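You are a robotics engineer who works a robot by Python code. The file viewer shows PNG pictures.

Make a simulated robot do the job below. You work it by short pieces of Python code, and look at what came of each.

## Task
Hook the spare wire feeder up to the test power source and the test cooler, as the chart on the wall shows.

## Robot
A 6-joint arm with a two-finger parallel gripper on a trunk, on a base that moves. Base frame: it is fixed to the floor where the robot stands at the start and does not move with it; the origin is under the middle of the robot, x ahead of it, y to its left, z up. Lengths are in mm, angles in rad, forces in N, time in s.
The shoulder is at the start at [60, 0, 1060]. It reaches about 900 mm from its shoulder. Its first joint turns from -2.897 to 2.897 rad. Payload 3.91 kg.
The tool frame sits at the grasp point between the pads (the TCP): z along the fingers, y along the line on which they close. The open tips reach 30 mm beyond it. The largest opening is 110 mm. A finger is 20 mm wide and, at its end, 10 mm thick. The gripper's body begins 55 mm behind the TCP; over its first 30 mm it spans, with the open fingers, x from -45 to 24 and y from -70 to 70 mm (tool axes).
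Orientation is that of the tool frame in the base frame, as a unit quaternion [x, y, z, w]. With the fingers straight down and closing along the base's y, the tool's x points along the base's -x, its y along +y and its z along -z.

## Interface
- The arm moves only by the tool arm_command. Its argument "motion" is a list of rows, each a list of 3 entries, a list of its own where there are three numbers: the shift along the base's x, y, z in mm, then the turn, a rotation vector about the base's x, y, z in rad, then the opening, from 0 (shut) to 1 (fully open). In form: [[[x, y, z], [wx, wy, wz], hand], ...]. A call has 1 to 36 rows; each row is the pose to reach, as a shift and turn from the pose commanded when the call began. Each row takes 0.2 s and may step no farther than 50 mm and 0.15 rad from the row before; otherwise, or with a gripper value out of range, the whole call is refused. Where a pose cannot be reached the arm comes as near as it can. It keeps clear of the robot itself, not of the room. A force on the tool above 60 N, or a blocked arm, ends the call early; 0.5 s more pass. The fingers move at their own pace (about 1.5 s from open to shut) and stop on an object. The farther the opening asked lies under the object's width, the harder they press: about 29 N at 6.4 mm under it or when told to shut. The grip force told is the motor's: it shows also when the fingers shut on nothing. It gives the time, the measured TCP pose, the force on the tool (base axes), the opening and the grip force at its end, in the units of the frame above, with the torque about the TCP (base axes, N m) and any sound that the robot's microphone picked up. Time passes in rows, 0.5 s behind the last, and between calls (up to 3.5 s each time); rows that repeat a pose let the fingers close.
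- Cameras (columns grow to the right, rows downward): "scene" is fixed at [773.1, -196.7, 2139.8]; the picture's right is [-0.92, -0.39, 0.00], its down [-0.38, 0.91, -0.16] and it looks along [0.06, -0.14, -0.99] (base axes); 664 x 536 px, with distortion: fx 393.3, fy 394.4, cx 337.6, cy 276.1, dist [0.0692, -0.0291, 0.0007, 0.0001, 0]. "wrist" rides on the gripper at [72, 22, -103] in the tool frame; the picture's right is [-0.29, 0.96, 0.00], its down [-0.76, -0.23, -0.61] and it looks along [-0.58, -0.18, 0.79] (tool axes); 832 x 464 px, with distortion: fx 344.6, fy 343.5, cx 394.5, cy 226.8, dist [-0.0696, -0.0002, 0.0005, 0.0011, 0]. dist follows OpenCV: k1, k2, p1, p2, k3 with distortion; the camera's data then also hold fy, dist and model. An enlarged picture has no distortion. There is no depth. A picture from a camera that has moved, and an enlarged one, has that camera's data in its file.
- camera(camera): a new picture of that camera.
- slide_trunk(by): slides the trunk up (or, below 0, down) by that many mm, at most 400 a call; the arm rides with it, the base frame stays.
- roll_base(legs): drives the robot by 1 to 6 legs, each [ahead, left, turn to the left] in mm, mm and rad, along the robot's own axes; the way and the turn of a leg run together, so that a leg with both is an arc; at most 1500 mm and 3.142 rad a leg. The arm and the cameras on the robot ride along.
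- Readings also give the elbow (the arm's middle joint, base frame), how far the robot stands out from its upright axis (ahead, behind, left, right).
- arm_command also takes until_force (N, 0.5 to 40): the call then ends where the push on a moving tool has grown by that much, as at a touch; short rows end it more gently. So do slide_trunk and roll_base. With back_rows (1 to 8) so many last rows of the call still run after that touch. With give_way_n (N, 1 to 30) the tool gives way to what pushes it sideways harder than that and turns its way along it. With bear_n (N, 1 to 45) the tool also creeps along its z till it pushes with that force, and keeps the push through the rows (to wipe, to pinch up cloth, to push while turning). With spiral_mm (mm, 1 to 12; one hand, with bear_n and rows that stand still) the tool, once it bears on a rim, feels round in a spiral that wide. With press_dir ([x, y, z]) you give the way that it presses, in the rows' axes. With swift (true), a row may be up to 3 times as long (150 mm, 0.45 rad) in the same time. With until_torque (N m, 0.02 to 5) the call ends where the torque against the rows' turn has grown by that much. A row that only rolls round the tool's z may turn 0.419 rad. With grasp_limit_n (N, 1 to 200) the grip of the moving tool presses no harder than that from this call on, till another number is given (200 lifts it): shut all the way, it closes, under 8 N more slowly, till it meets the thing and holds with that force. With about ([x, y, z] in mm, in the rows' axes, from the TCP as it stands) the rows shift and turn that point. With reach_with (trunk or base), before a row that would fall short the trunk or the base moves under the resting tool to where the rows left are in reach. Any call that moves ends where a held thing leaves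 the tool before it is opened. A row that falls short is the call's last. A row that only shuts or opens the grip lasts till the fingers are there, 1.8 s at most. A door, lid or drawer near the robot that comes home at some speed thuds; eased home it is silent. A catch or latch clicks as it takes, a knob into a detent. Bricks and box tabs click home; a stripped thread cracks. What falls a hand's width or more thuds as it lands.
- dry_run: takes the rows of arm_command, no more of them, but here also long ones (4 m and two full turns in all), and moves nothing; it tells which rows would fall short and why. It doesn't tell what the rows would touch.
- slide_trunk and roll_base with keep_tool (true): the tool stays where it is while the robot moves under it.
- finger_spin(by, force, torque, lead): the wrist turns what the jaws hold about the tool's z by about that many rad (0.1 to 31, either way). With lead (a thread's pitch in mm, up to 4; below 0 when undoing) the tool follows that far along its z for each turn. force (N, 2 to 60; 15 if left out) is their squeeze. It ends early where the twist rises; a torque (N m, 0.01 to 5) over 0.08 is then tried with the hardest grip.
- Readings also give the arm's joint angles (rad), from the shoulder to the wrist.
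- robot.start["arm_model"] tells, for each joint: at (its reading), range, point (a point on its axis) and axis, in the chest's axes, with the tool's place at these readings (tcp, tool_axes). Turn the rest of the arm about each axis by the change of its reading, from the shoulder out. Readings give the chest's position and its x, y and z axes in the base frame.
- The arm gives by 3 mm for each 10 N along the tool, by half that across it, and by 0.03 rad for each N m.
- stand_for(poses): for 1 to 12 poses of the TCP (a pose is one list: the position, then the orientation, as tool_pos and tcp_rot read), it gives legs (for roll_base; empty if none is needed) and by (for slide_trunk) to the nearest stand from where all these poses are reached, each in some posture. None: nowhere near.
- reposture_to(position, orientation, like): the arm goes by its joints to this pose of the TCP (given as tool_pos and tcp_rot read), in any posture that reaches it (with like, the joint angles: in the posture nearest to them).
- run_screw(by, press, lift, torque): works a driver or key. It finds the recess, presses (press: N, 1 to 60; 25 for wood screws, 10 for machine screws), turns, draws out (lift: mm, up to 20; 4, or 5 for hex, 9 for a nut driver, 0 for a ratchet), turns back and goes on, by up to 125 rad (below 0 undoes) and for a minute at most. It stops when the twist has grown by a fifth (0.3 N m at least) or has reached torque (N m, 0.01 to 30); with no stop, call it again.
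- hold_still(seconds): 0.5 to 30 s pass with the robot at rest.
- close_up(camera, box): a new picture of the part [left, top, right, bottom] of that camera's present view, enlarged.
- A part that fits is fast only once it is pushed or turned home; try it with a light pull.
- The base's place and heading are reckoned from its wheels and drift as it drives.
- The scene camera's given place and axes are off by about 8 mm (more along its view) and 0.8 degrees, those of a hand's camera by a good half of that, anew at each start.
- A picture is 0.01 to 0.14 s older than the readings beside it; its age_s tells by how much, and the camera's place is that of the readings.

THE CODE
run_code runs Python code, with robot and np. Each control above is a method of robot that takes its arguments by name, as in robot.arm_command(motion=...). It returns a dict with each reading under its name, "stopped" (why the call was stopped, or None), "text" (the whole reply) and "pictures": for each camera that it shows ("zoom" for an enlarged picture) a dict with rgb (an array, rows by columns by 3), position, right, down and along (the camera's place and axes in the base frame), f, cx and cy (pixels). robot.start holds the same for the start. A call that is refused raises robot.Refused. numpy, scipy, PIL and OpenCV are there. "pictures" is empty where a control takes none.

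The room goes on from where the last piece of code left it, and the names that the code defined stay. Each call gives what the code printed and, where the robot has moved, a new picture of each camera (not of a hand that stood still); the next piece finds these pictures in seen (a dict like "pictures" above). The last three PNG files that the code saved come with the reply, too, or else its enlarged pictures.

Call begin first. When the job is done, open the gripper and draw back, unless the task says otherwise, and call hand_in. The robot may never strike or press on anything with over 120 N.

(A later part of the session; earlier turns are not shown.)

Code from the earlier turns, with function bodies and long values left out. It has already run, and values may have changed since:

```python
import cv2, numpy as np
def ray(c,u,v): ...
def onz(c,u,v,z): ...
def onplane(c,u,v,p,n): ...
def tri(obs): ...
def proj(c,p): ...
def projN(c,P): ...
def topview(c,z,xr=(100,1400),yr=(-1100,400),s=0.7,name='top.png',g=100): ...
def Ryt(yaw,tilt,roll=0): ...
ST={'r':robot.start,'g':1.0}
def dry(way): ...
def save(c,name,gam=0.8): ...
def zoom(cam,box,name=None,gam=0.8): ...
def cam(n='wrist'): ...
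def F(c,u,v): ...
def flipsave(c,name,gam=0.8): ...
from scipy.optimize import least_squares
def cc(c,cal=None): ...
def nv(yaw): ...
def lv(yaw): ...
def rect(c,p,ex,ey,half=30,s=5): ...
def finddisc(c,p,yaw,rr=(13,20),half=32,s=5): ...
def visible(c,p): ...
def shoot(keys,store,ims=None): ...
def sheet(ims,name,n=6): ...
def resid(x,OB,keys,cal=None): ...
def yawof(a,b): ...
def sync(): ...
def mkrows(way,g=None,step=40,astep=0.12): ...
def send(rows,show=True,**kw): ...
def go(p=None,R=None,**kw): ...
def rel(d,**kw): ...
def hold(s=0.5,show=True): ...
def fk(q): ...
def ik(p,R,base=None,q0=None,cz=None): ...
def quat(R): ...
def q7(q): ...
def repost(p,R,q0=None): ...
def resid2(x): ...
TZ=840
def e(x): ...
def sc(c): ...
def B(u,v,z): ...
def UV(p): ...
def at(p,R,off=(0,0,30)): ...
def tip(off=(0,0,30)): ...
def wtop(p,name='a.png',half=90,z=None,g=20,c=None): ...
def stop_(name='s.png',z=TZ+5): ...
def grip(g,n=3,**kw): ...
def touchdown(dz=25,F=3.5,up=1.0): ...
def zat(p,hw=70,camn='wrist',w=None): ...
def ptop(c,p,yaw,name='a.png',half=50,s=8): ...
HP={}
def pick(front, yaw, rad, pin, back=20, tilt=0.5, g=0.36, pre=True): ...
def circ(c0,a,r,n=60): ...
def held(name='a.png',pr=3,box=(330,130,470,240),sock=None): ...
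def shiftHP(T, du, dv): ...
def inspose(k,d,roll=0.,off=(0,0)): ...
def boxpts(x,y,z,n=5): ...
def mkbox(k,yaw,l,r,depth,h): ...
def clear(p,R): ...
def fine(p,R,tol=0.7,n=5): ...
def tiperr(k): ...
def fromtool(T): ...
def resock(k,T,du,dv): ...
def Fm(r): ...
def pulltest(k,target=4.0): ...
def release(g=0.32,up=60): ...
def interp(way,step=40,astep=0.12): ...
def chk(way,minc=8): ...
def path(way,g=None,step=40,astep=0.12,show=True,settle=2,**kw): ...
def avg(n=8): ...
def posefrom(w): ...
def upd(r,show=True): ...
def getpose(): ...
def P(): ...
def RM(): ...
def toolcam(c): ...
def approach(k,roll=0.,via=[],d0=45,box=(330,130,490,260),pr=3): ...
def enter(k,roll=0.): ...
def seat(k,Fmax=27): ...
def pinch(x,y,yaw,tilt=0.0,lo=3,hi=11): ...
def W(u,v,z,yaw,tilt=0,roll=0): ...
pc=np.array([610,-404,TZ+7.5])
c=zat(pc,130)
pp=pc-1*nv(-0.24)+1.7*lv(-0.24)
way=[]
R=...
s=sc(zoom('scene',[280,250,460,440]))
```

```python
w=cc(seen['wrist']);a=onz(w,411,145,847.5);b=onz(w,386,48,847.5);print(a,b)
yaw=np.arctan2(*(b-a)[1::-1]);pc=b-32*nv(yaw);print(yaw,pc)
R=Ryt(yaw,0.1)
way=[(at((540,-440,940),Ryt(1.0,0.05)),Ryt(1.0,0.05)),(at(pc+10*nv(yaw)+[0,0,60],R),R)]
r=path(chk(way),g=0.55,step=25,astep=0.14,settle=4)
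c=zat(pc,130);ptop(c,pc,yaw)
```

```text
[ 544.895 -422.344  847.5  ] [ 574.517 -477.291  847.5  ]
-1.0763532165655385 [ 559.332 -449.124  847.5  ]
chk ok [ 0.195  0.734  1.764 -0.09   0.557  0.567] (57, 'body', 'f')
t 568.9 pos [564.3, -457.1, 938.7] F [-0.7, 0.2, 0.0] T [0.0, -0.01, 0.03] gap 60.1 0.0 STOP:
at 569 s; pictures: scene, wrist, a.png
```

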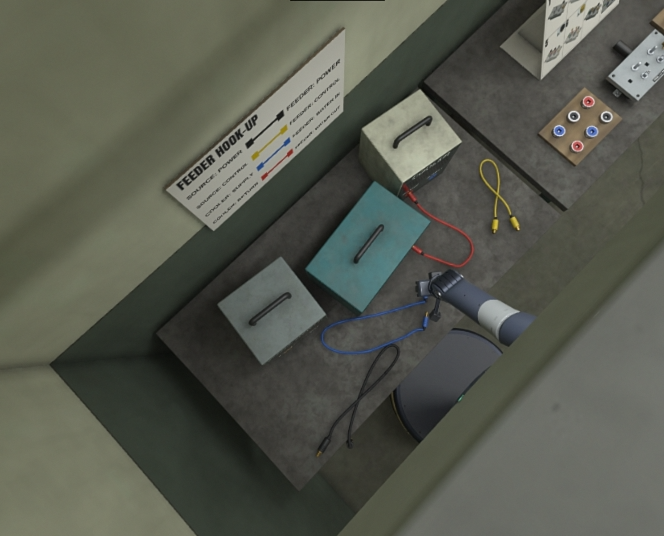

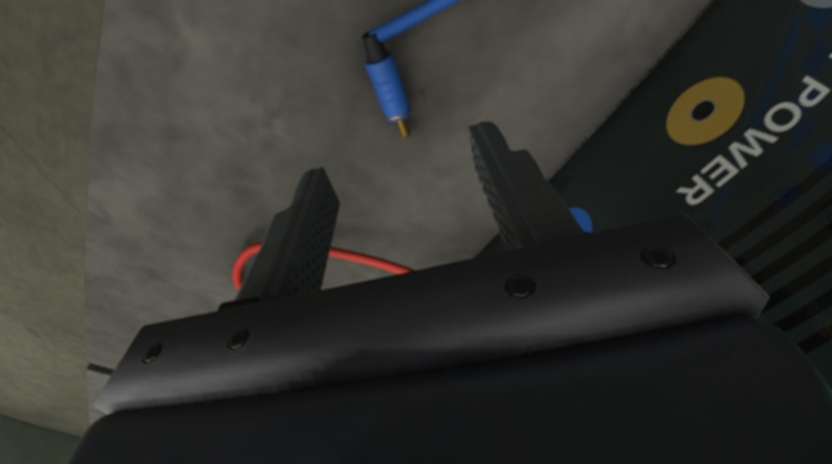

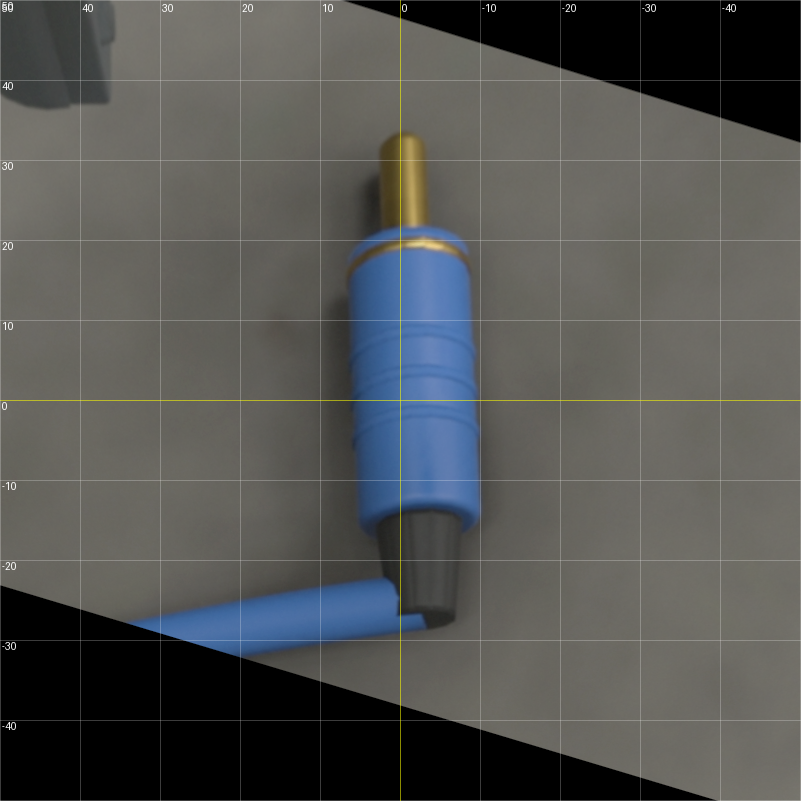

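```python
r=rel((0,0,30),show=False)
r=upd(robot.slide_trunk(by=-100,keep_tool=True));sync();print(r['chest position'])
pick(pc+18*nv(yaw)-1.0*lv(yaw),yaw+0.045,7.5,15)
r=rel((0,0,45),step=15,settle=3)
T=held()
```

```text
t 571.8 pos [564.3, -455.2, 967.5] F [0.1, 0.1, 0.1] T [0.03, 0.02, -0.02] gap 60.1 0.1 STOP:  
[166.1, -196.4, 1037.1]
chk ok [ 0.068  0.539  2.045 -1.13   0.293  1.63 ] (66, 'cam', 't')
t 573.7 pos [552.4, -438.1, 885.4] F [0.7, 0.2, 0.0] T [0.01, -0.02, 0.0] gap 39.2 0.0 STOP:  
t 574.4 pos [551.1, -441.8, 884.6] F [0.4, 0.1, 0.6] T [0.02, 0.03, 0.0] gap 39.2 0.1 STOP:  
t 576.7 pos [551.6, -439.5, 871.3] F [-0.4, -0.6, 2.7] T [-0.04, 0.06, 0.0] gap 39.4 0.6 STOP: stopped in row 9: the force on the tool changed by as much a 
STOPPED stopped in row 9: the force on the tool changed by as much as was asked; the commanded pose now lies on the row's line, as far along as the tool got [551.6, -439.5, 871.3] [-0.4, -0.6, 2.7]
low corner z 839.22209036638
t 577.3 pos [551.6, -439.5, 871.3] F [-1.4, -0.5, 2.3] T [-0.08, 0.06, 0.01] gap 39.4 0.4 STOP:  
t 579.3 pos [552.0, -439.3, 871.8] F [1.3, -0.2, 1.9] T [-0.06, -0.06, 0.01] gap 13.7 29.3 STOP:  
front in tool [-14.589   0.544  34.46 ] axis [-0.879  0.     0.477]
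t 580.6 pos [551.5, -441.2, 916.2] F [-0.3, -0.4, -0.7] T [0.01, 0.03, -0.02] gap 13.7 28.9 STOP:
at 581 s; pictures: scene, wrist, a.png
```

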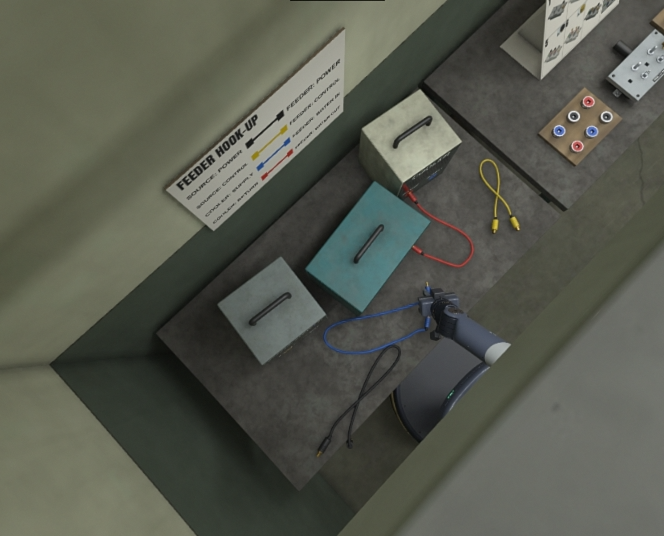

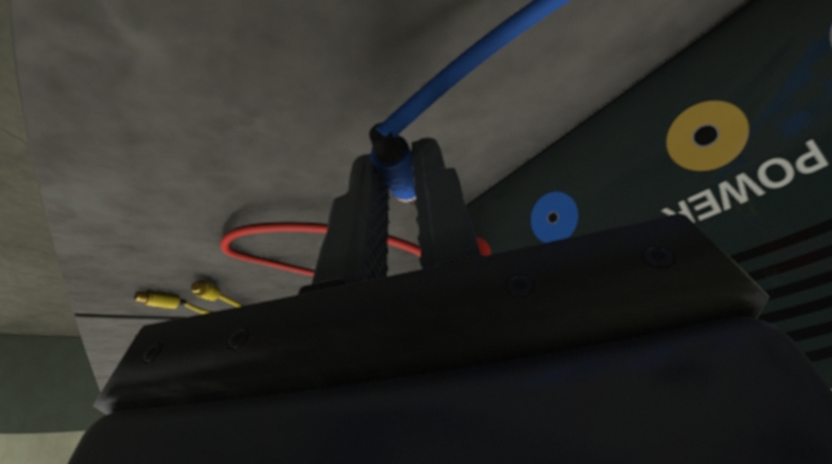

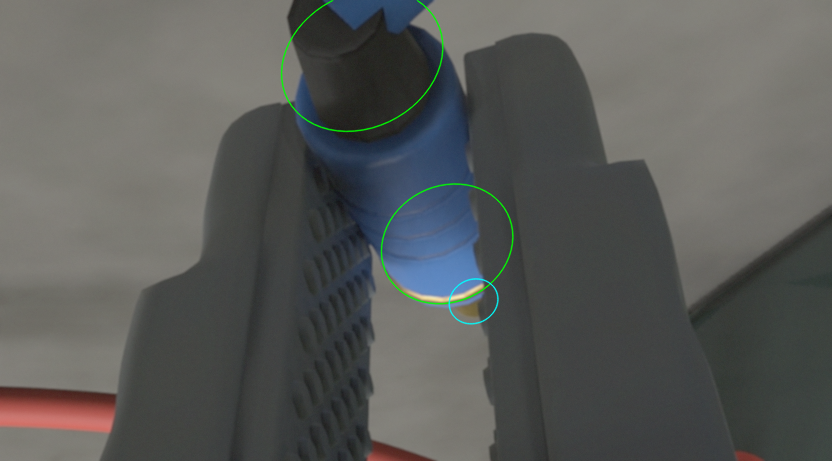

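```python
def feats(fr,a,spec,T):
    up=np.cross(a,[0,1.,0]);up*=np.sign(-up[2]) ;up/=np.linalg.norm(up)
    return np.array([proj(T,fr+s*a+r*up) for s,r in spec])
def fitHP(T,ref_fr,ref_a,spec,disp):
    t0=np.arctan2(ref_a[2],-ref_a[0]);f0=feats(ref_fr,ref_a,spec,T)
    mk=lambda x:(ref_fr+[x[0],0,x[1]],np.array([-np.cos(t0+x[2]),0,np.sin(t0+x[2])]))
    f=least_squares(lambda x:np.r_[(feats(*mk(x),spec,T)-f0-disp).ravel(),x[:2]*0.7],[0,0,0]);print(f.x,f.fun)
    fr,a=mk(f.x);HP.update(a=a,front=fr,tip=fr+HP['pin']*a)
fitHP(T,np.array([-14.77,0.12,34.33]),np.array([-0.882,0,0.471]),[(-2.3,7.7),(14.5,2.8),(-35,5.5)],np.array([(5,9),(0,-4),(18,36)]))
print(HP);T=held()
```

```text
[-2.6    2.897  0.074] [ 1.581 -1.298  3.101  0.109 -3.945  1.051 -1.82   2.028]
{'a': array([-0.845,  0.   ,  0.535]), 'front': array([-17.37 ,   0.12 ,  37.227]), 'tip': array([-30.042,   0.12 ,  45.254]), 'rad': 7.5, 'pin': 15}
at 581 s; pictures: a.png
```

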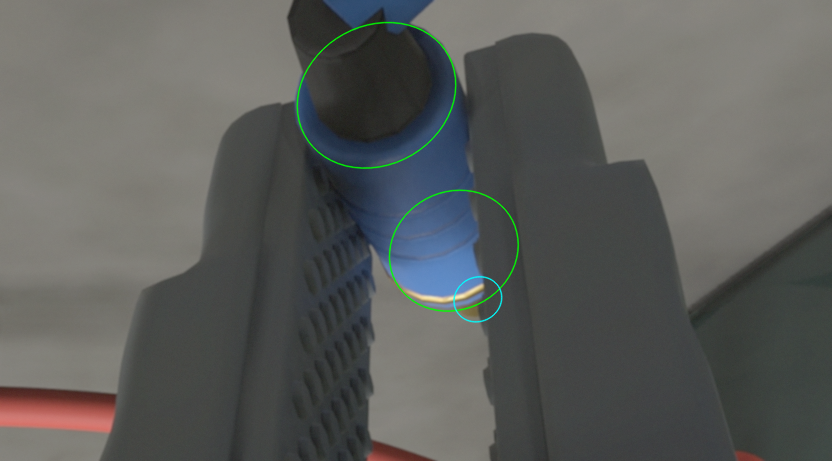

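```python
T=approach('fI',d0=50)
```

```text
REACH [ 571.372 -463.61   914.468] [ 0.211  0.465  2.019 -0.129  0.127  0.171] [ 0.257  0.481  2.001  0.54   0.142 -0.645] 0.0
Traceback (most recent call last):
  File "code79", line 2, in <module>
    T=approach('fI',d0=50)
  File "code59", line 4, in approach
    path(chk(way),step=15,astep=0.08,settle=3)
         ~~~^^^^^
  File "code52", line 15, in chk
    if e>1 or q2[2]<0.12 or np.abs(q2-q).max()>0.7: print('REACH',p,q,q2,e);raise RuntimeError('reach')
                                                                            ^^^^^^^^^^^^^^^^^^^^^^^^^^^
RuntimeError: reach
at 581 s; pictures: none, as the robot has not moved
```

```python
r=upd(robot.slide_trunk(by=-80,keep_tool=True));sync();print(r['chest position'],r['joint angles'],r['stands out'])
T=approach('fI',d0=50)
```

```text
t 582.4 pos [551.0, -442.1, 917.4] F [-0.5, 0.6, -0.4] T [0.05, -0.01, -0.02] gap 13.7 28.6 STOP:  
[166.4, -195.5, 959.1] [0.08, 0.246, 0.0, 1.958, -0.503, 0.562, 0.944] [480.0, 296.0, 296.0, 296.0]
chk ok [ 0.298  0.417  1.765  0.495  0.488 -0.814] (53, 'bump', 'f')
t 585.7 pos [619.1, -485.8, 915.6] F [-0.9, -0.2, -1.4] T [0.01, 0.02, 0.0] gap 13.7 29.0 STOP:  
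fine 3 [-0.779 -0.398 -0.21 ]
(array([-11.294,   0.285,   0.33 ]), array([-0.006,  0.002]))
at 589 s; pictures: scene, wrist, a.png
```

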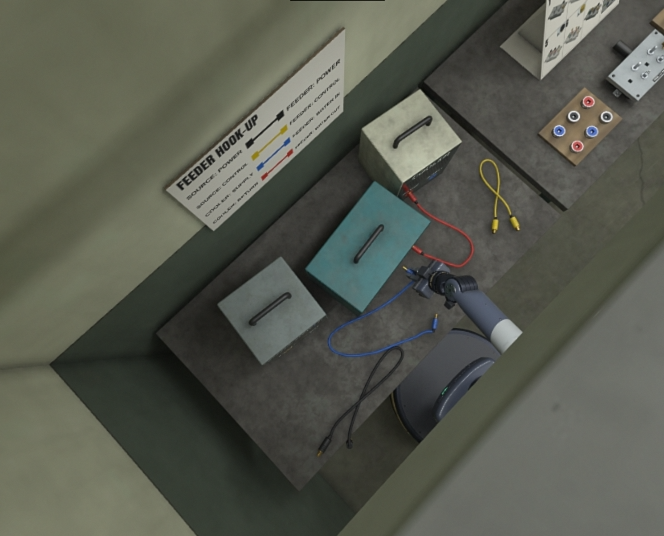

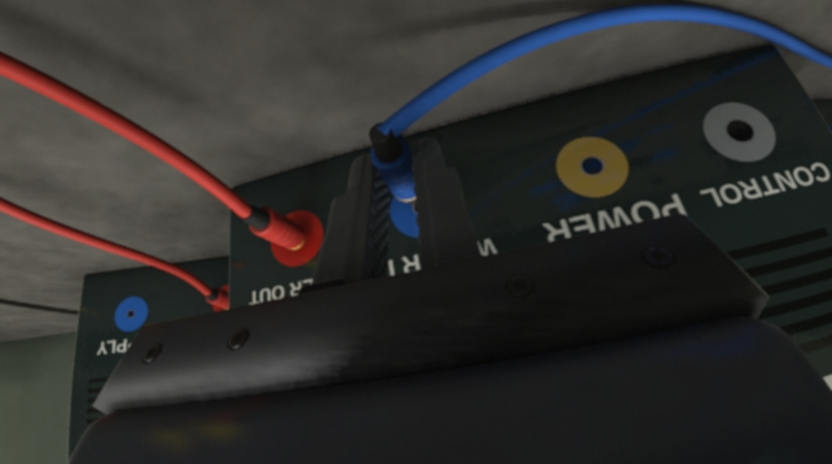

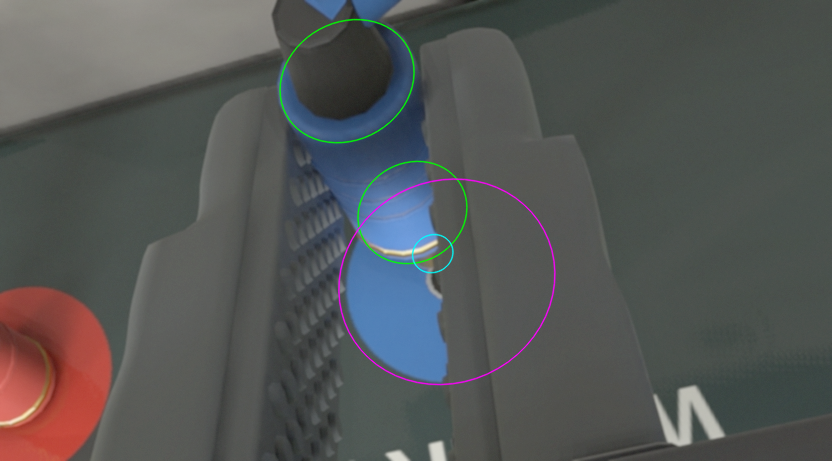

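```python
resock('fI',T,6,-2)
ok=False
if enter('fI')>5: ok=seat('fI');print('snap',ok)
T=held(sock='fI',box=(330,130,490,260))
if ok: pulltest('fI')
```

```text
socket moved [ 0.248  0.944 -0.089] (np.float64(444.0605883592076), np.float64(278.68488058959474))
fine 4 [-0.367 -0.467 -0.131]
(array([-3.778,  0.268,  0.099]), array([-0.005, -0.001]))
t 596.0 pos [632.6, -486.6, 915.1] F [-2.3, 0.2, -0.2] T [0.0, 0.02, 0.0] gap 13.7 29.1 STOP: stopped in row 8: the force on the tool changed by as much a 
STOPPED stopped in row 8: the force on the tool changed by as much as was asked; the commanded pose now lies on the row's line, as far along as the tool got [632.6, -486.6, 915.1] [-2.3, 0.2, -0.2]
(array([3.951, 1.145, 1.774]), array([-0.005, -0.006]))
t 602.3 pos [643.9, -489.8, 914.7] F [-3.0, 0.8, 0.3] T [-0.03, -0.04, 0.01] gap 13.7 28.7 STOP: stopped in row 4: it sank and bears again, or is held from t 
stopped in row 4: it sank and bears again, or is held from two sides; the commanded pose is now the measured one [10.8, -2.8, -1.0]
(array([14.364, -0.649, -2.287]), array([-0.009, -0.052]))
[13.017 -1.659 -2.598] Fn -5.3 [-5.05  1.63  0.86] [-0.02, 0.03, 0.01] 13.7 None
[13.719 -0.79  -1.671] Fn -10.9 [-10.83   1.58   1.68] [-0.01, 0.11, -0.04] 13.7 None
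[13.258 -1.437 -1.792] Fn -13.0 [-12.84   2.36  -0.34] [0.04, 0.24, 0.0] 13.7 None
OFF [ 8.785 -2.34  -0.981]
[12.95  -0.459 -1.933] Fn -17.9 [-17.15   5.1    1.35] [0.07, 0.27, 0.0] 13.7 None
OFF [ 9.174 -1.852 -1.614]
[14.575 -1.107 -1.53 ] Fn -23.1 [-22.46   5.23   1.64] [0.08, 0.34, 0.0] 13.7 None
  >> heard: snap
[19.855 -2.003 -2.305] Fn -19.1 [-18.36   5.22   0.44] [0.05, 0.23, 0.03] 13.7 snap
snap True
pull -10.8 [-10.14   4.03  -1.69] [18.025 -1.194 -1.901] None
pull -2.4 [-2.41  0.34 -2.28] [18.715 -0.964 -3.557] None
pull 2.6 [ 2.46 -0.85 -1.76] [18.614 -1.773 -2.3  ] None
pull 4.9 [ 4.6  -1.64 -2.3 ] [18.175 -0.93  -2.733] None
relaxed [-2.02 -0.26 -1.65] [19.378 -1.089 -2.341]
at 613 s; pictures: scene, wrist, a.png
```

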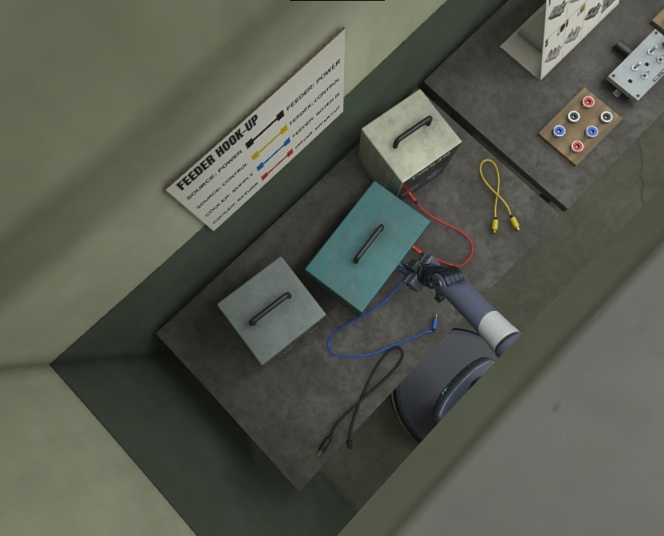

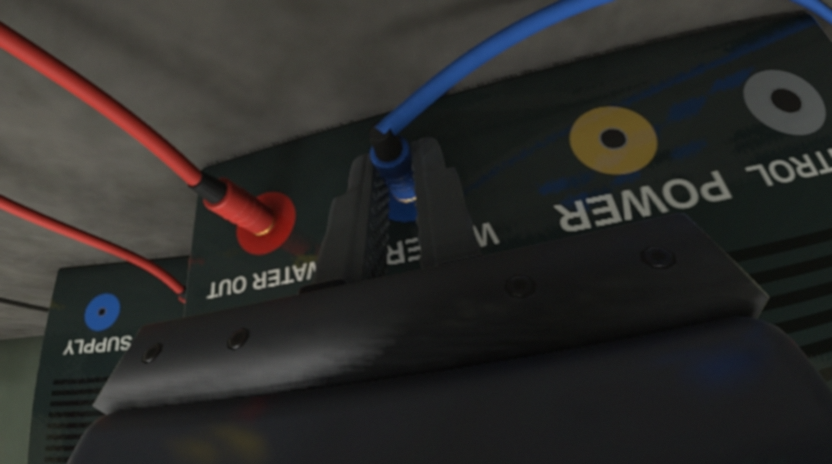

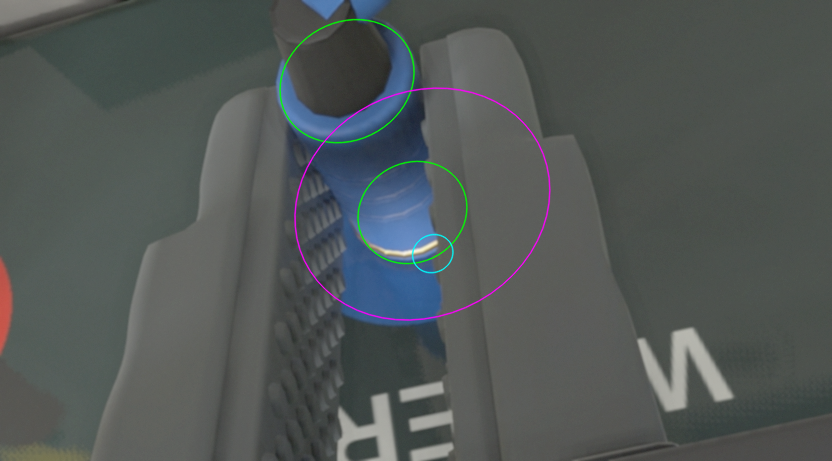

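```python
release()
R=Ryt(-0.4,0.2)
r=path(chk([(ST['cp']+[-30,10,40],None),(at(B(660,-330,1050),R),R)]),step=25)
s=sc(zoom('scene',[280,250,470,480]));topview(s,TZ+7.5,xr=(400,880),yr=(-600,200),s=1.4,name='a.png',g=50)
```

```text
t 614.4 pos [650.6, -492.0, 914.7] F [-0.5, -0.4, 0.3] T [-0.02, -0.03, -0.02] gap 35.6 0.1 STOP:  
t 616.1 pos [620.0, -481.0, 966.4] F [-0.9, -0.1, 0.5] T [0.01, -0.01, 0.0] gap 35.6 0.1 STOP:  
chk ok [ 0.569  0.233  1.374  0.107  1.365 -0.57 ] (61, 'bump', 'f')
t 619.1 pos [482.9, -550.2, 1081.2] F [0.9, -0.6, 0.2] T [0.01, -0.01, 0.01] gap 35.6 0.1 STOP:
at 619 s; pictures: scene, wrist, a.png
```

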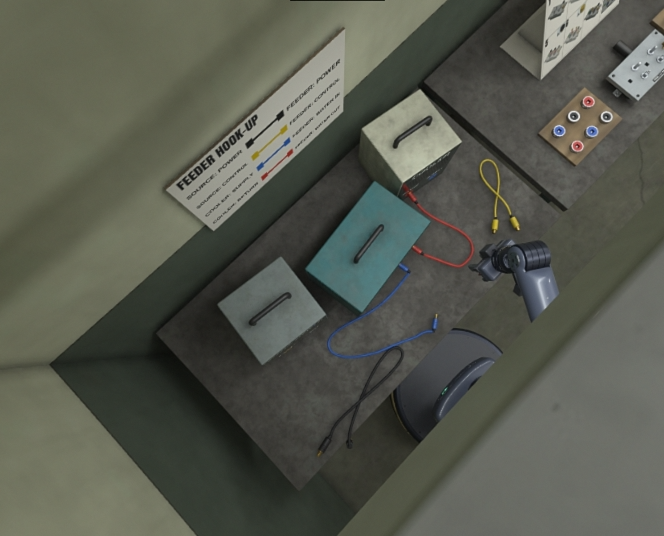

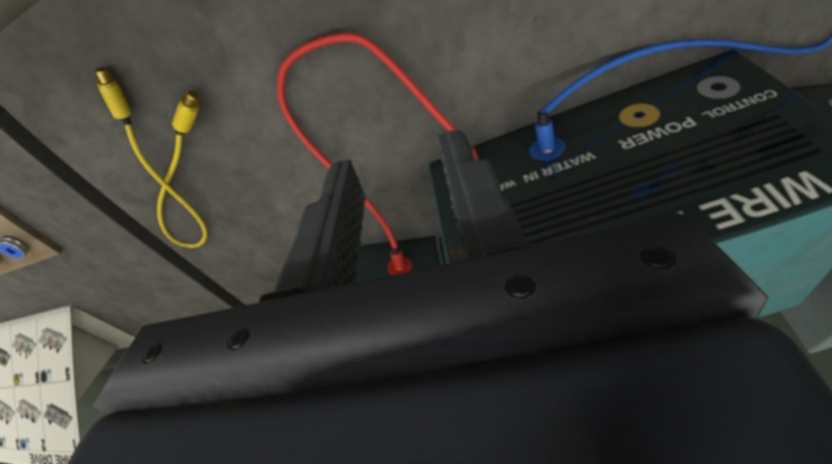

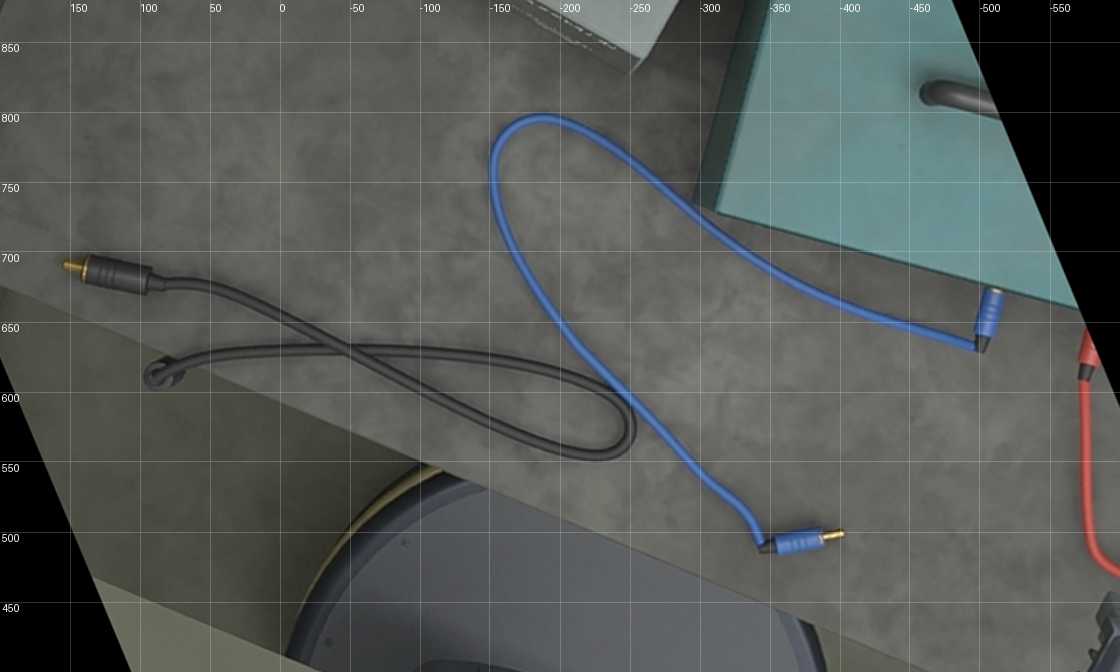

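```python
yaw=-1.42;pc=np.array([494,-371,TZ+7.5]);R=Ryt(yaw,0.1)
way=[(at(pc+10*nv(yaw)+[0,0,130],R),R),(at(pc+10*nv(yaw)+[0,0,60],R),R)]
r=path(chk(way),g=0.55,step=25,astep=0.14,settle=4);print(r['joint angles'])
c=zat(pc,130);ptop(c,pc,yaw)
```

```text
chk ok [ 0.087  0.147  1.913 -0.095  1.024  0.992] (134, 'body', 'f')
t 622.2 pos [494.6, -375.1, 937.7] F [0.2, 0.4, -0.6] T [0.0, -0.04, 0.01] gap 60.4 0.0 STOP:  
[0.084, 0.136, 0.0, 1.92, -0.099, 1.028, 1.002]
at 622 s; pictures: scene, wrist, a.png
```

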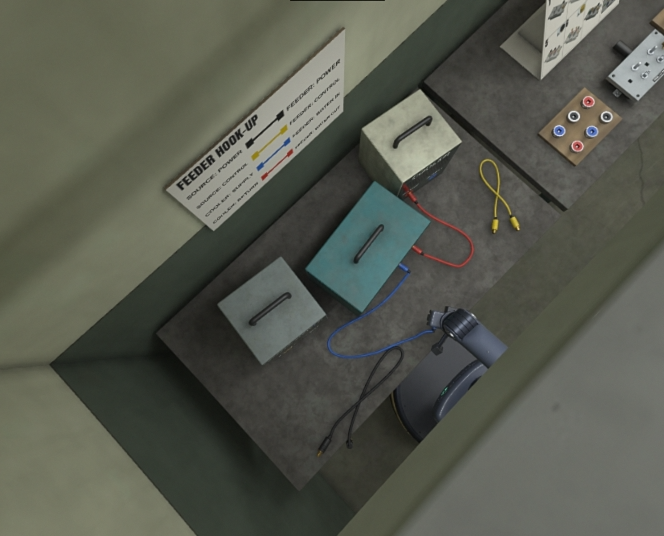

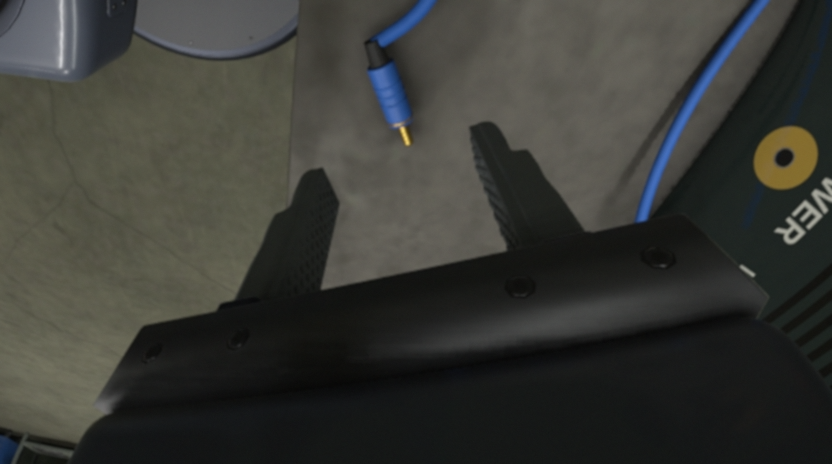

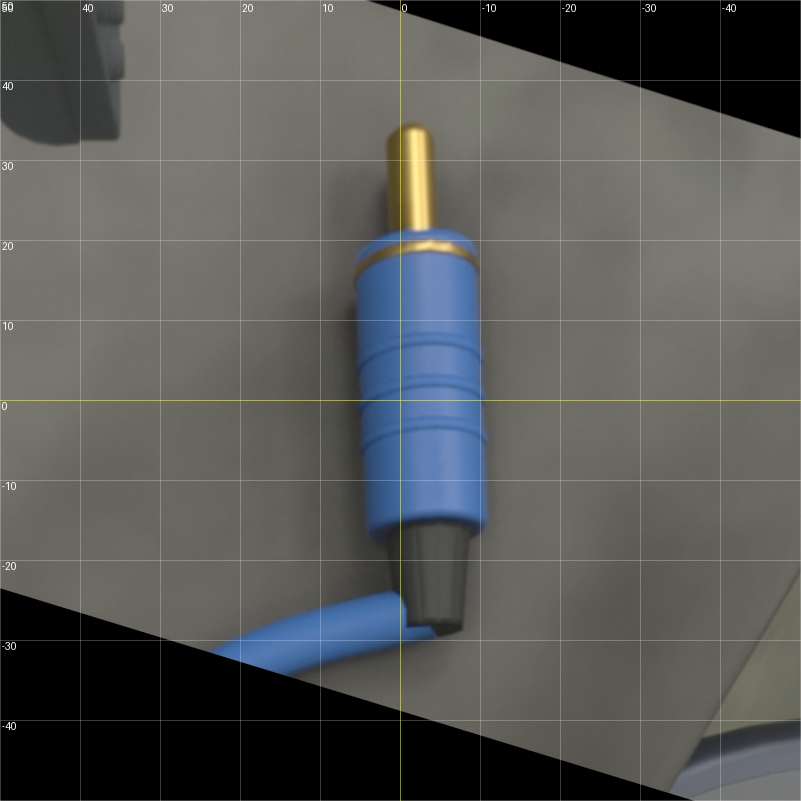

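```python
pick(pc+18.3*nv(yaw)-2.0*lv(yaw),yaw+0.045,7.5,15,g=0.32)
r=rel((5,0,60),step=12,settle=3)
T=held()
R=Ryt(-1.0,0.4)
r=path(chk([((560,-340,1030),Ryt(-1.3,0.45)),((610,-340,1130),R)]),step=12,settle=3)
r=upd(robot.slide_trunk(by=110));sync()
zoom('scene',[290,230,490,420],'b.png');
```

```text
chk ok [-0.205  0.192  2.172 -0.738  0.724  1.744] (66, 'cam', 't')
t 624.1 pos [488.2, -359.2, 884.8] F [0.5, -0.2, 0.3] T [0.02, -0.01, -0.02] gap 35.7 0.0 STOP:  
t 624.8 pos [489.2, -360.6, 884.6] F [0.0, -0.4, 0.5] T [0.02, 0.01, 0.01] gap 35.7 0.1 STOP:  
t 627.0 pos [492.0, -360.8, 871.3] F [0.2, -0.9, 0.7] T [0.0, 0.04, 0.03] gap 35.7 0.2 STOP: stopped in row 8: the force on the tool changed by as much a 
STOPPED stopped in row 8: the force on the tool changed by as much as was asked; the commanded pose now lies on the row's line, as far along as the tool got [492.0, -360.8, 871.3] [0.2, -0.9, 0.7]
low corner z 840.2131306301982
t 627.6 pos [491.1, -360.3, 871.5] F [-0.1, -0.1, -0.4] T [0.02, -0.01, 0.02] gap 35.7 0.0 STOP:  
t 629.6 pos [490.6, -360.4, 871.3] F [0.0, 0.0, -0.4] T [-0.01, -0.03, 0.03] gap 13.7 28.9 STOP:  
front in tool [-14.2    -2.216  34.209] axis [-0.878  0.     0.478]
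t 631.5 pos [497.2, -359.1, 933.2] F [-1.2, 0.0, -0.2] T [0.0, 0.01, 0.02] gap 13.7 29.2 STOP:  
chk ok [-0.23   0.121  1.383 -0.301  1.372  0.862] (102, 'body', 'f')
t 636.4 pos [609.0, -337.7, 1131.1] F [0.4, 0.0, -0.9] T [0.01, 0.0, 0.02] gap 13.8 29.1 STOP:  
t 638.2 pos [609.5, -339.7, 1239.5] F [-0.1, 0.8, -1.2] T [-0.04, 0.02, 0.04] gap 13.8 28.4 STOP:
at 638 s; pictures: scene, wrist, a.png, b.png
```

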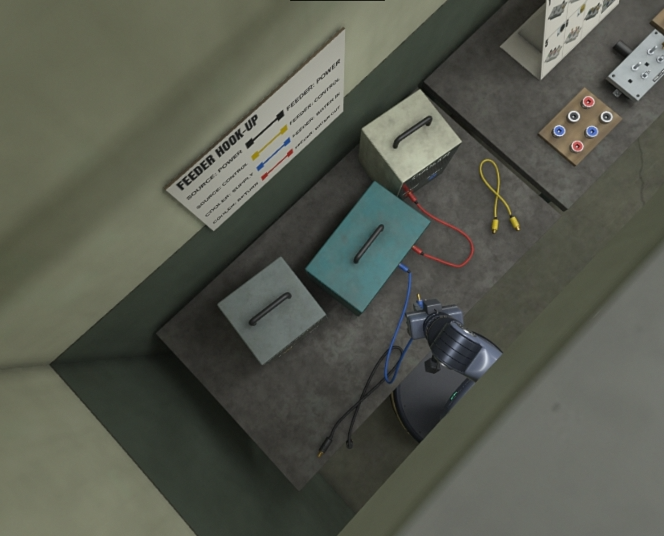

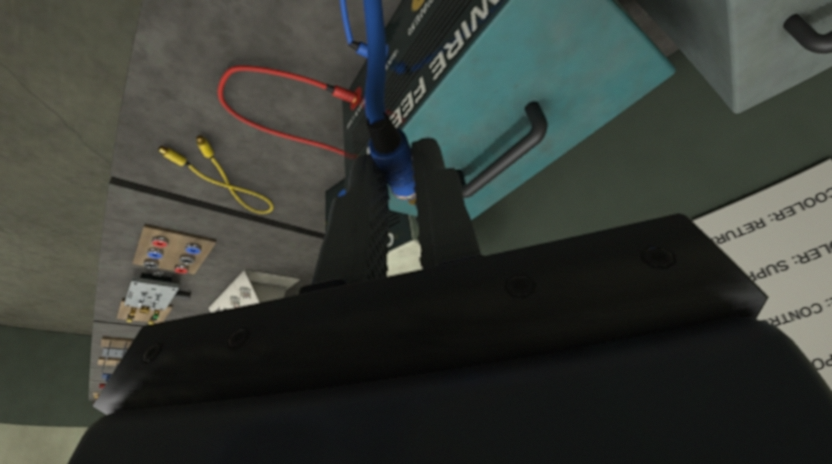

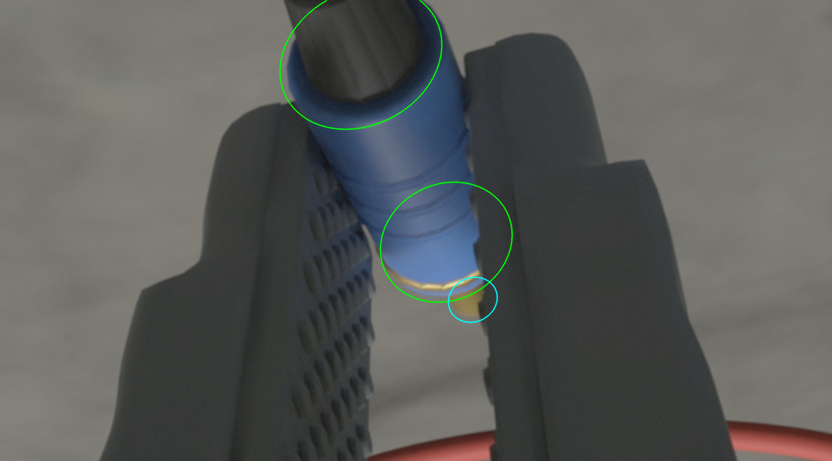

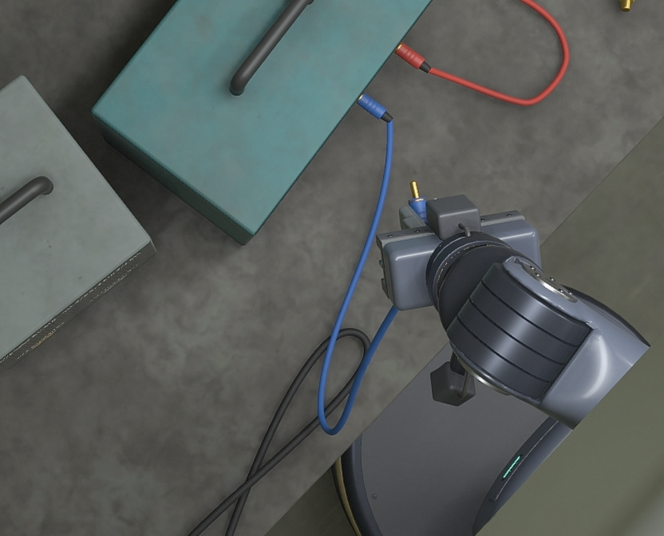

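```python
way=[((610,-380,1380),Ryt(-0.9,0.65)),((570,-600,1370),Ryt(-0.75,0.7)),((550,-720,1260),Ryt(-0.65,0.65))]
r=path(chk(way),step=14,settle=4)
zoom('scene',[340,170,560,400],'b.png');
```

```text
chk ok [ 0.686  0.504  0.914  0.279  1.133 -0.466] (257, 'body', 'f')
t 648.3 pos [549.5, -720.0, 1261.3] F [-0.2, -0.4, -0.1] T [0.03, -0.03, 0.0] gap 13.8 28.9 STOP:
at 648 s; pictures: scene, wrist, b.png
```

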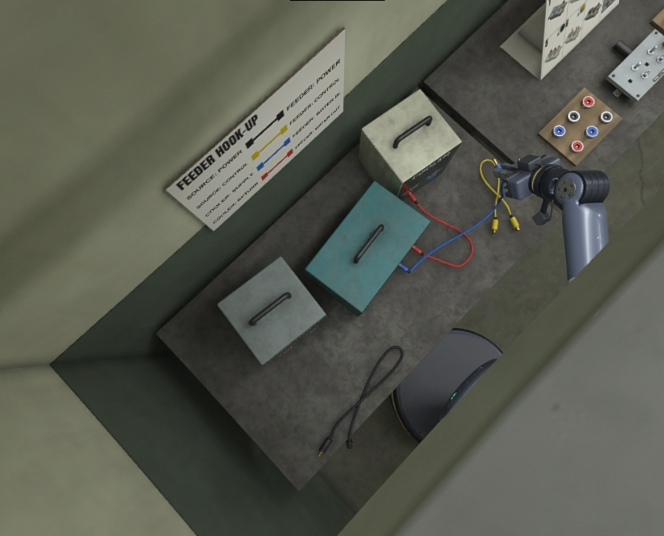

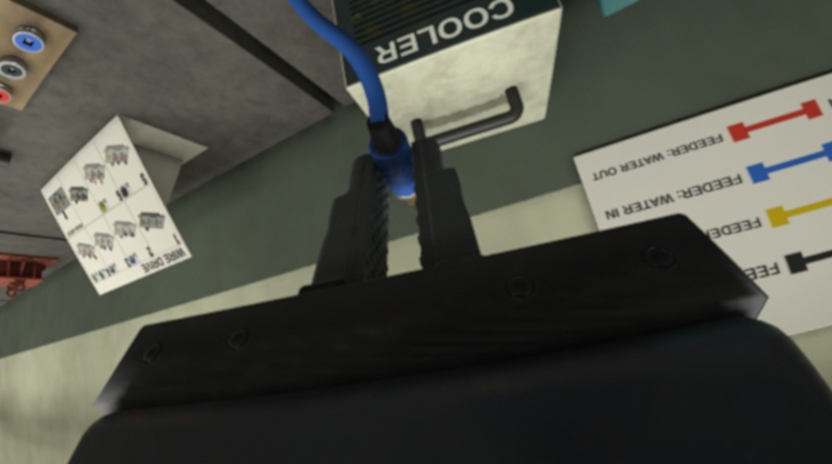

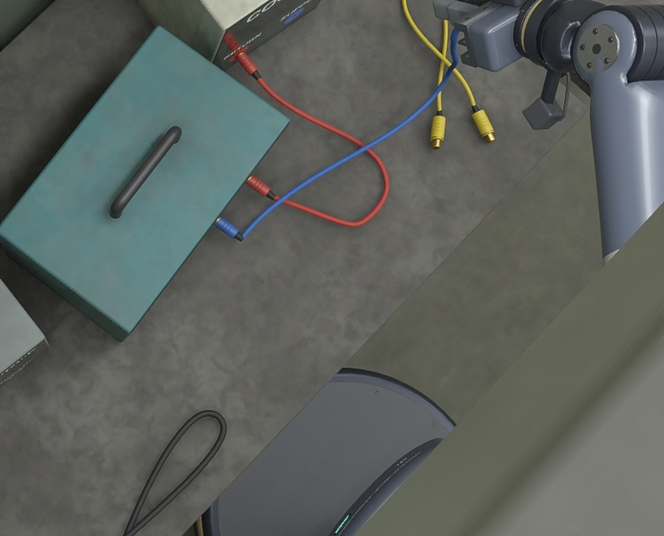

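```python
way=[((450,-580,1290),Ryt(-0.6,0.55)),((450,-560,1200),Ryt(-0.56,0.5)),((500,-620,1100),Ryt(-0.56,0.5))]
r=path(chk(way),step=12,settle=4)
zoom('scene',[380,170,580,370],'b.png');
```

```text
chk ok [ 0.671  0.347  1.567  0.323  0.806 -0.674] (166, 'body', 'f')
t 656.1 pos [501.1, -619.2, 1100.6] F [-0.4, -0.8, 0.0] T [0.04, 0.0, 0.0] gap 13.8 29.0 STOP:
at 656 s; pictures: scene, wrist, b.png
```

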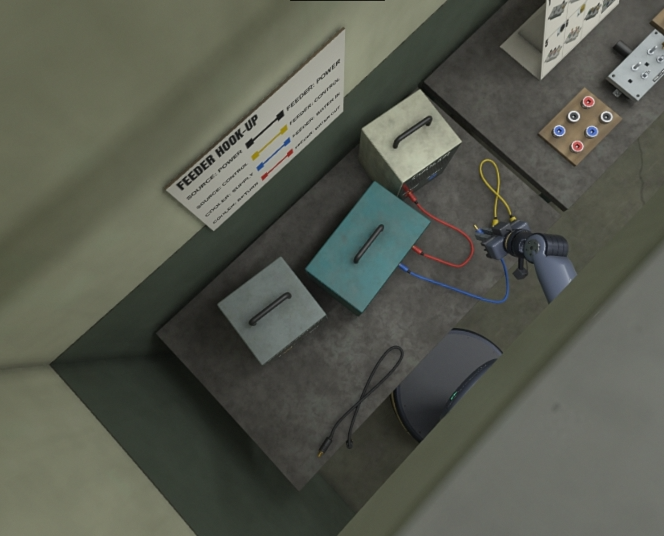

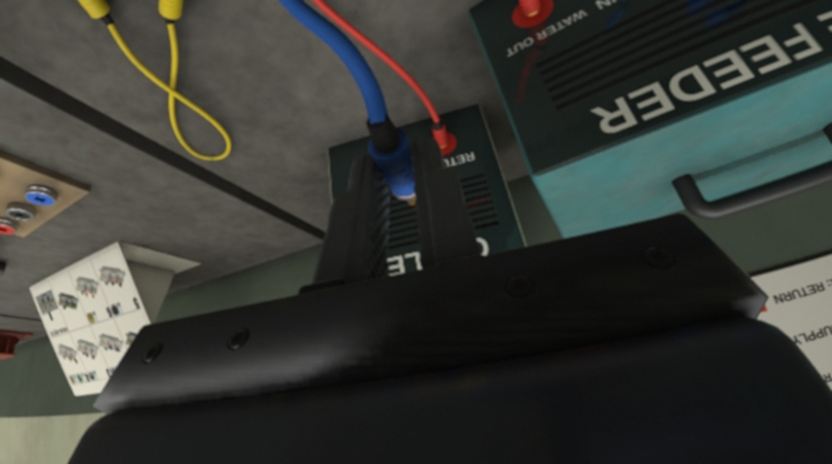

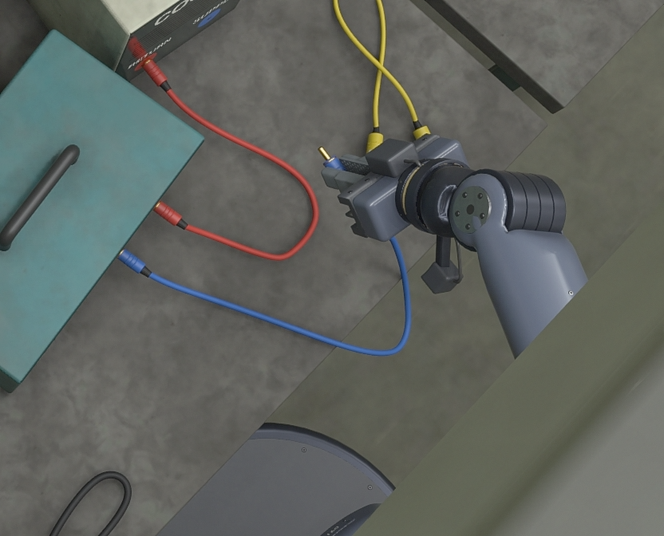

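```python
shiftHP(T,0,-2)
p,R=inspose('cS',70)
T=approach('cS',via=[(p+[0,0,70],R)],d0=45)
zoom('scene',[380,150,580,350],'b.png');
```

```text
shift [0.126 0.043 0.232]
chk ok [ 0.616  1.141  0.809  0.304  0.757 -0.619] (43, 'bump', 'c')
t 661.2 pos [635.6, -792.9, 915.0] F [0.0, 0.2, -0.3] T [0.01, 0.02, 0.03] gap 13.7 28.6 STOP:  
fine 3 [-0.733 -0.895  0.436]
(array([-11.789,   0.914,  -0.312]), array([-0.003,  0.003]))
at 665 s; pictures: scene, wrist, a.png, b.png
```

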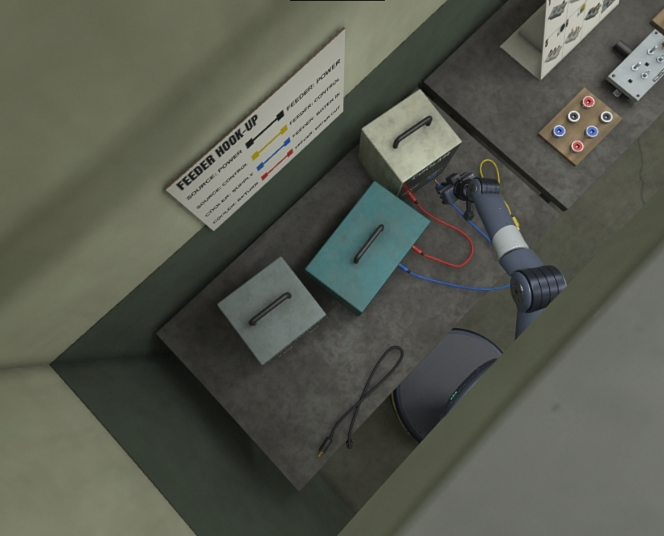

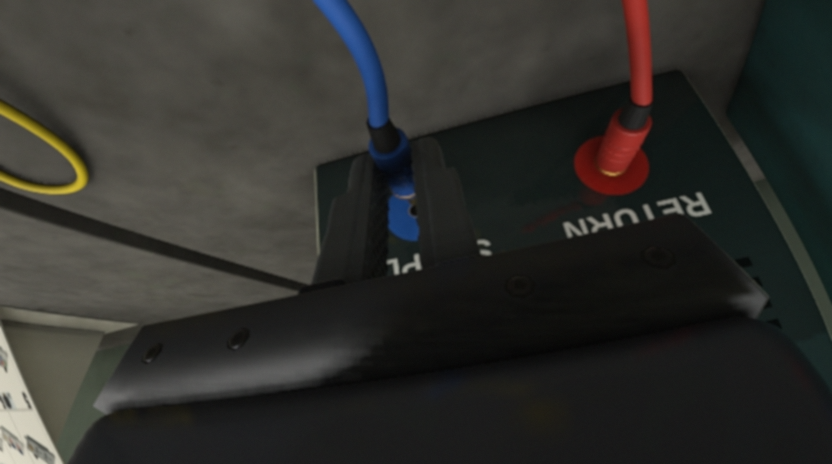

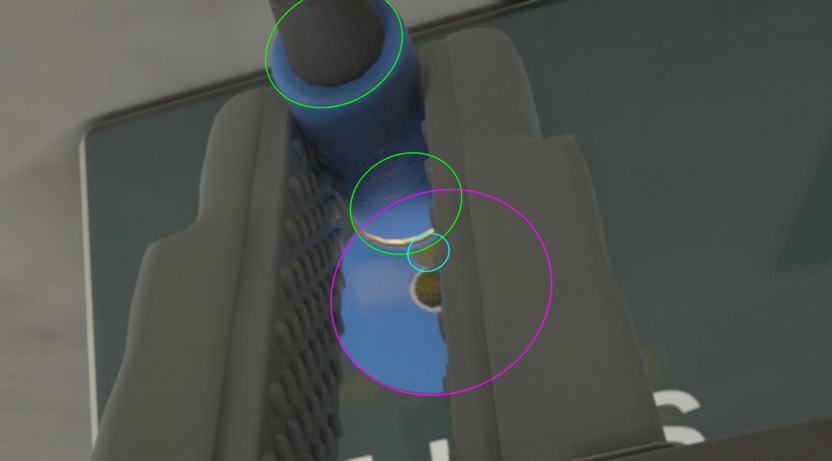

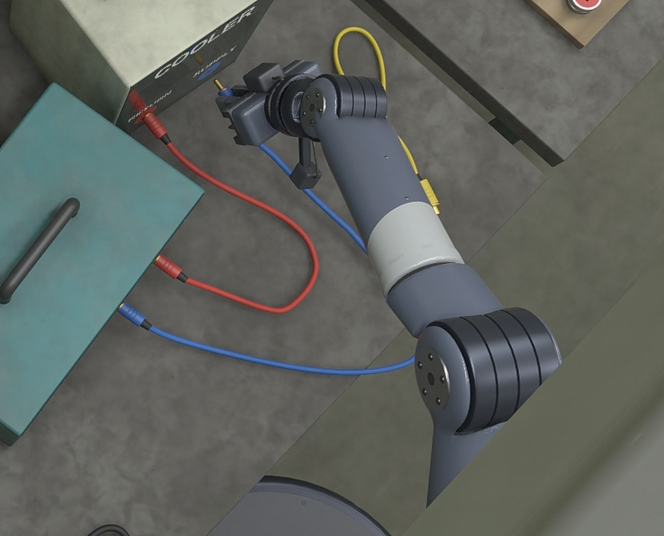

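```python
resock('cS',T,-3,-2)
ok=False
if enter('cS')>5: ok=seat('cS');print('snap',ok)
T=held(sock='cS',box=(330,130,490,260))
if ok: pulltest('cS')
```

```text
socket moved [-0.21  -0.336 -0.446] (np.float64(438.328113027682), np.float64(288.5997368168051))
fine 4 [-0.627  0.012 -0.833]
(array([-3.415,  0.339,  0.921]), array([0.   , 0.002]))
t 672.9 pos [655.8, -805.5, 914.7] F [-1.4, -0.3, 0.3] T [0.02, 0.04, -0.01] gap 13.7 28.5 STOP: stopped in row 15: the force on the tool changed by as much  
STOPPED stopped in row 15: the force on the tool changed by as much as was asked; the commanded pose now lies on the row's line, as far along as the tool got [655.8, -805.5, 914.7] [-1.4, -0.3, 0.3]
(array([12.016,  0.343, -0.394]), array([ 0.001, -0.006]))
[11.315 -0.251 -0.307] Fn -7.2 [-6.63  2.93  0.43] [0.06, 0.12, -0.05] 13.7 None
[13.202  0.455 -1.493] Fn -10.0 [-9.29  4.07  0.34] [0.09, 0.2, -0.03] 13.7 None
[12.315  0.073 -0.12 ] Fn -12.7 [-11.39   5.7   -0.74] [0.16, 0.29, -0.07] 13.7 None
  >> heard: snap
[15.258  0.683  0.67 ] Fn -12.6 [-10.74   6.61   0.87] [0.12, 0.18, 0.01] 13.7 snap
snap True
pull -5.3 [-3.86  3.76  0.58] [16.162  0.042 -1.418] None
pull 3.0 [ 2.43 -1.75 -0.52] [15.57  -0.489 -0.229] None
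pull 1.8 [ 0.83 -2.11 -1.05] [15.546 -0.443 -0.206] None
pull 4.9 [ 3.12 -4.21 -0.93] [15.945 -0.056  0.376] None
relaxed [ 0.09 -0.69 -1.85] [17.277 -0.763 -0.686]
at 682 s; pictures: scene, wrist, a.png
```

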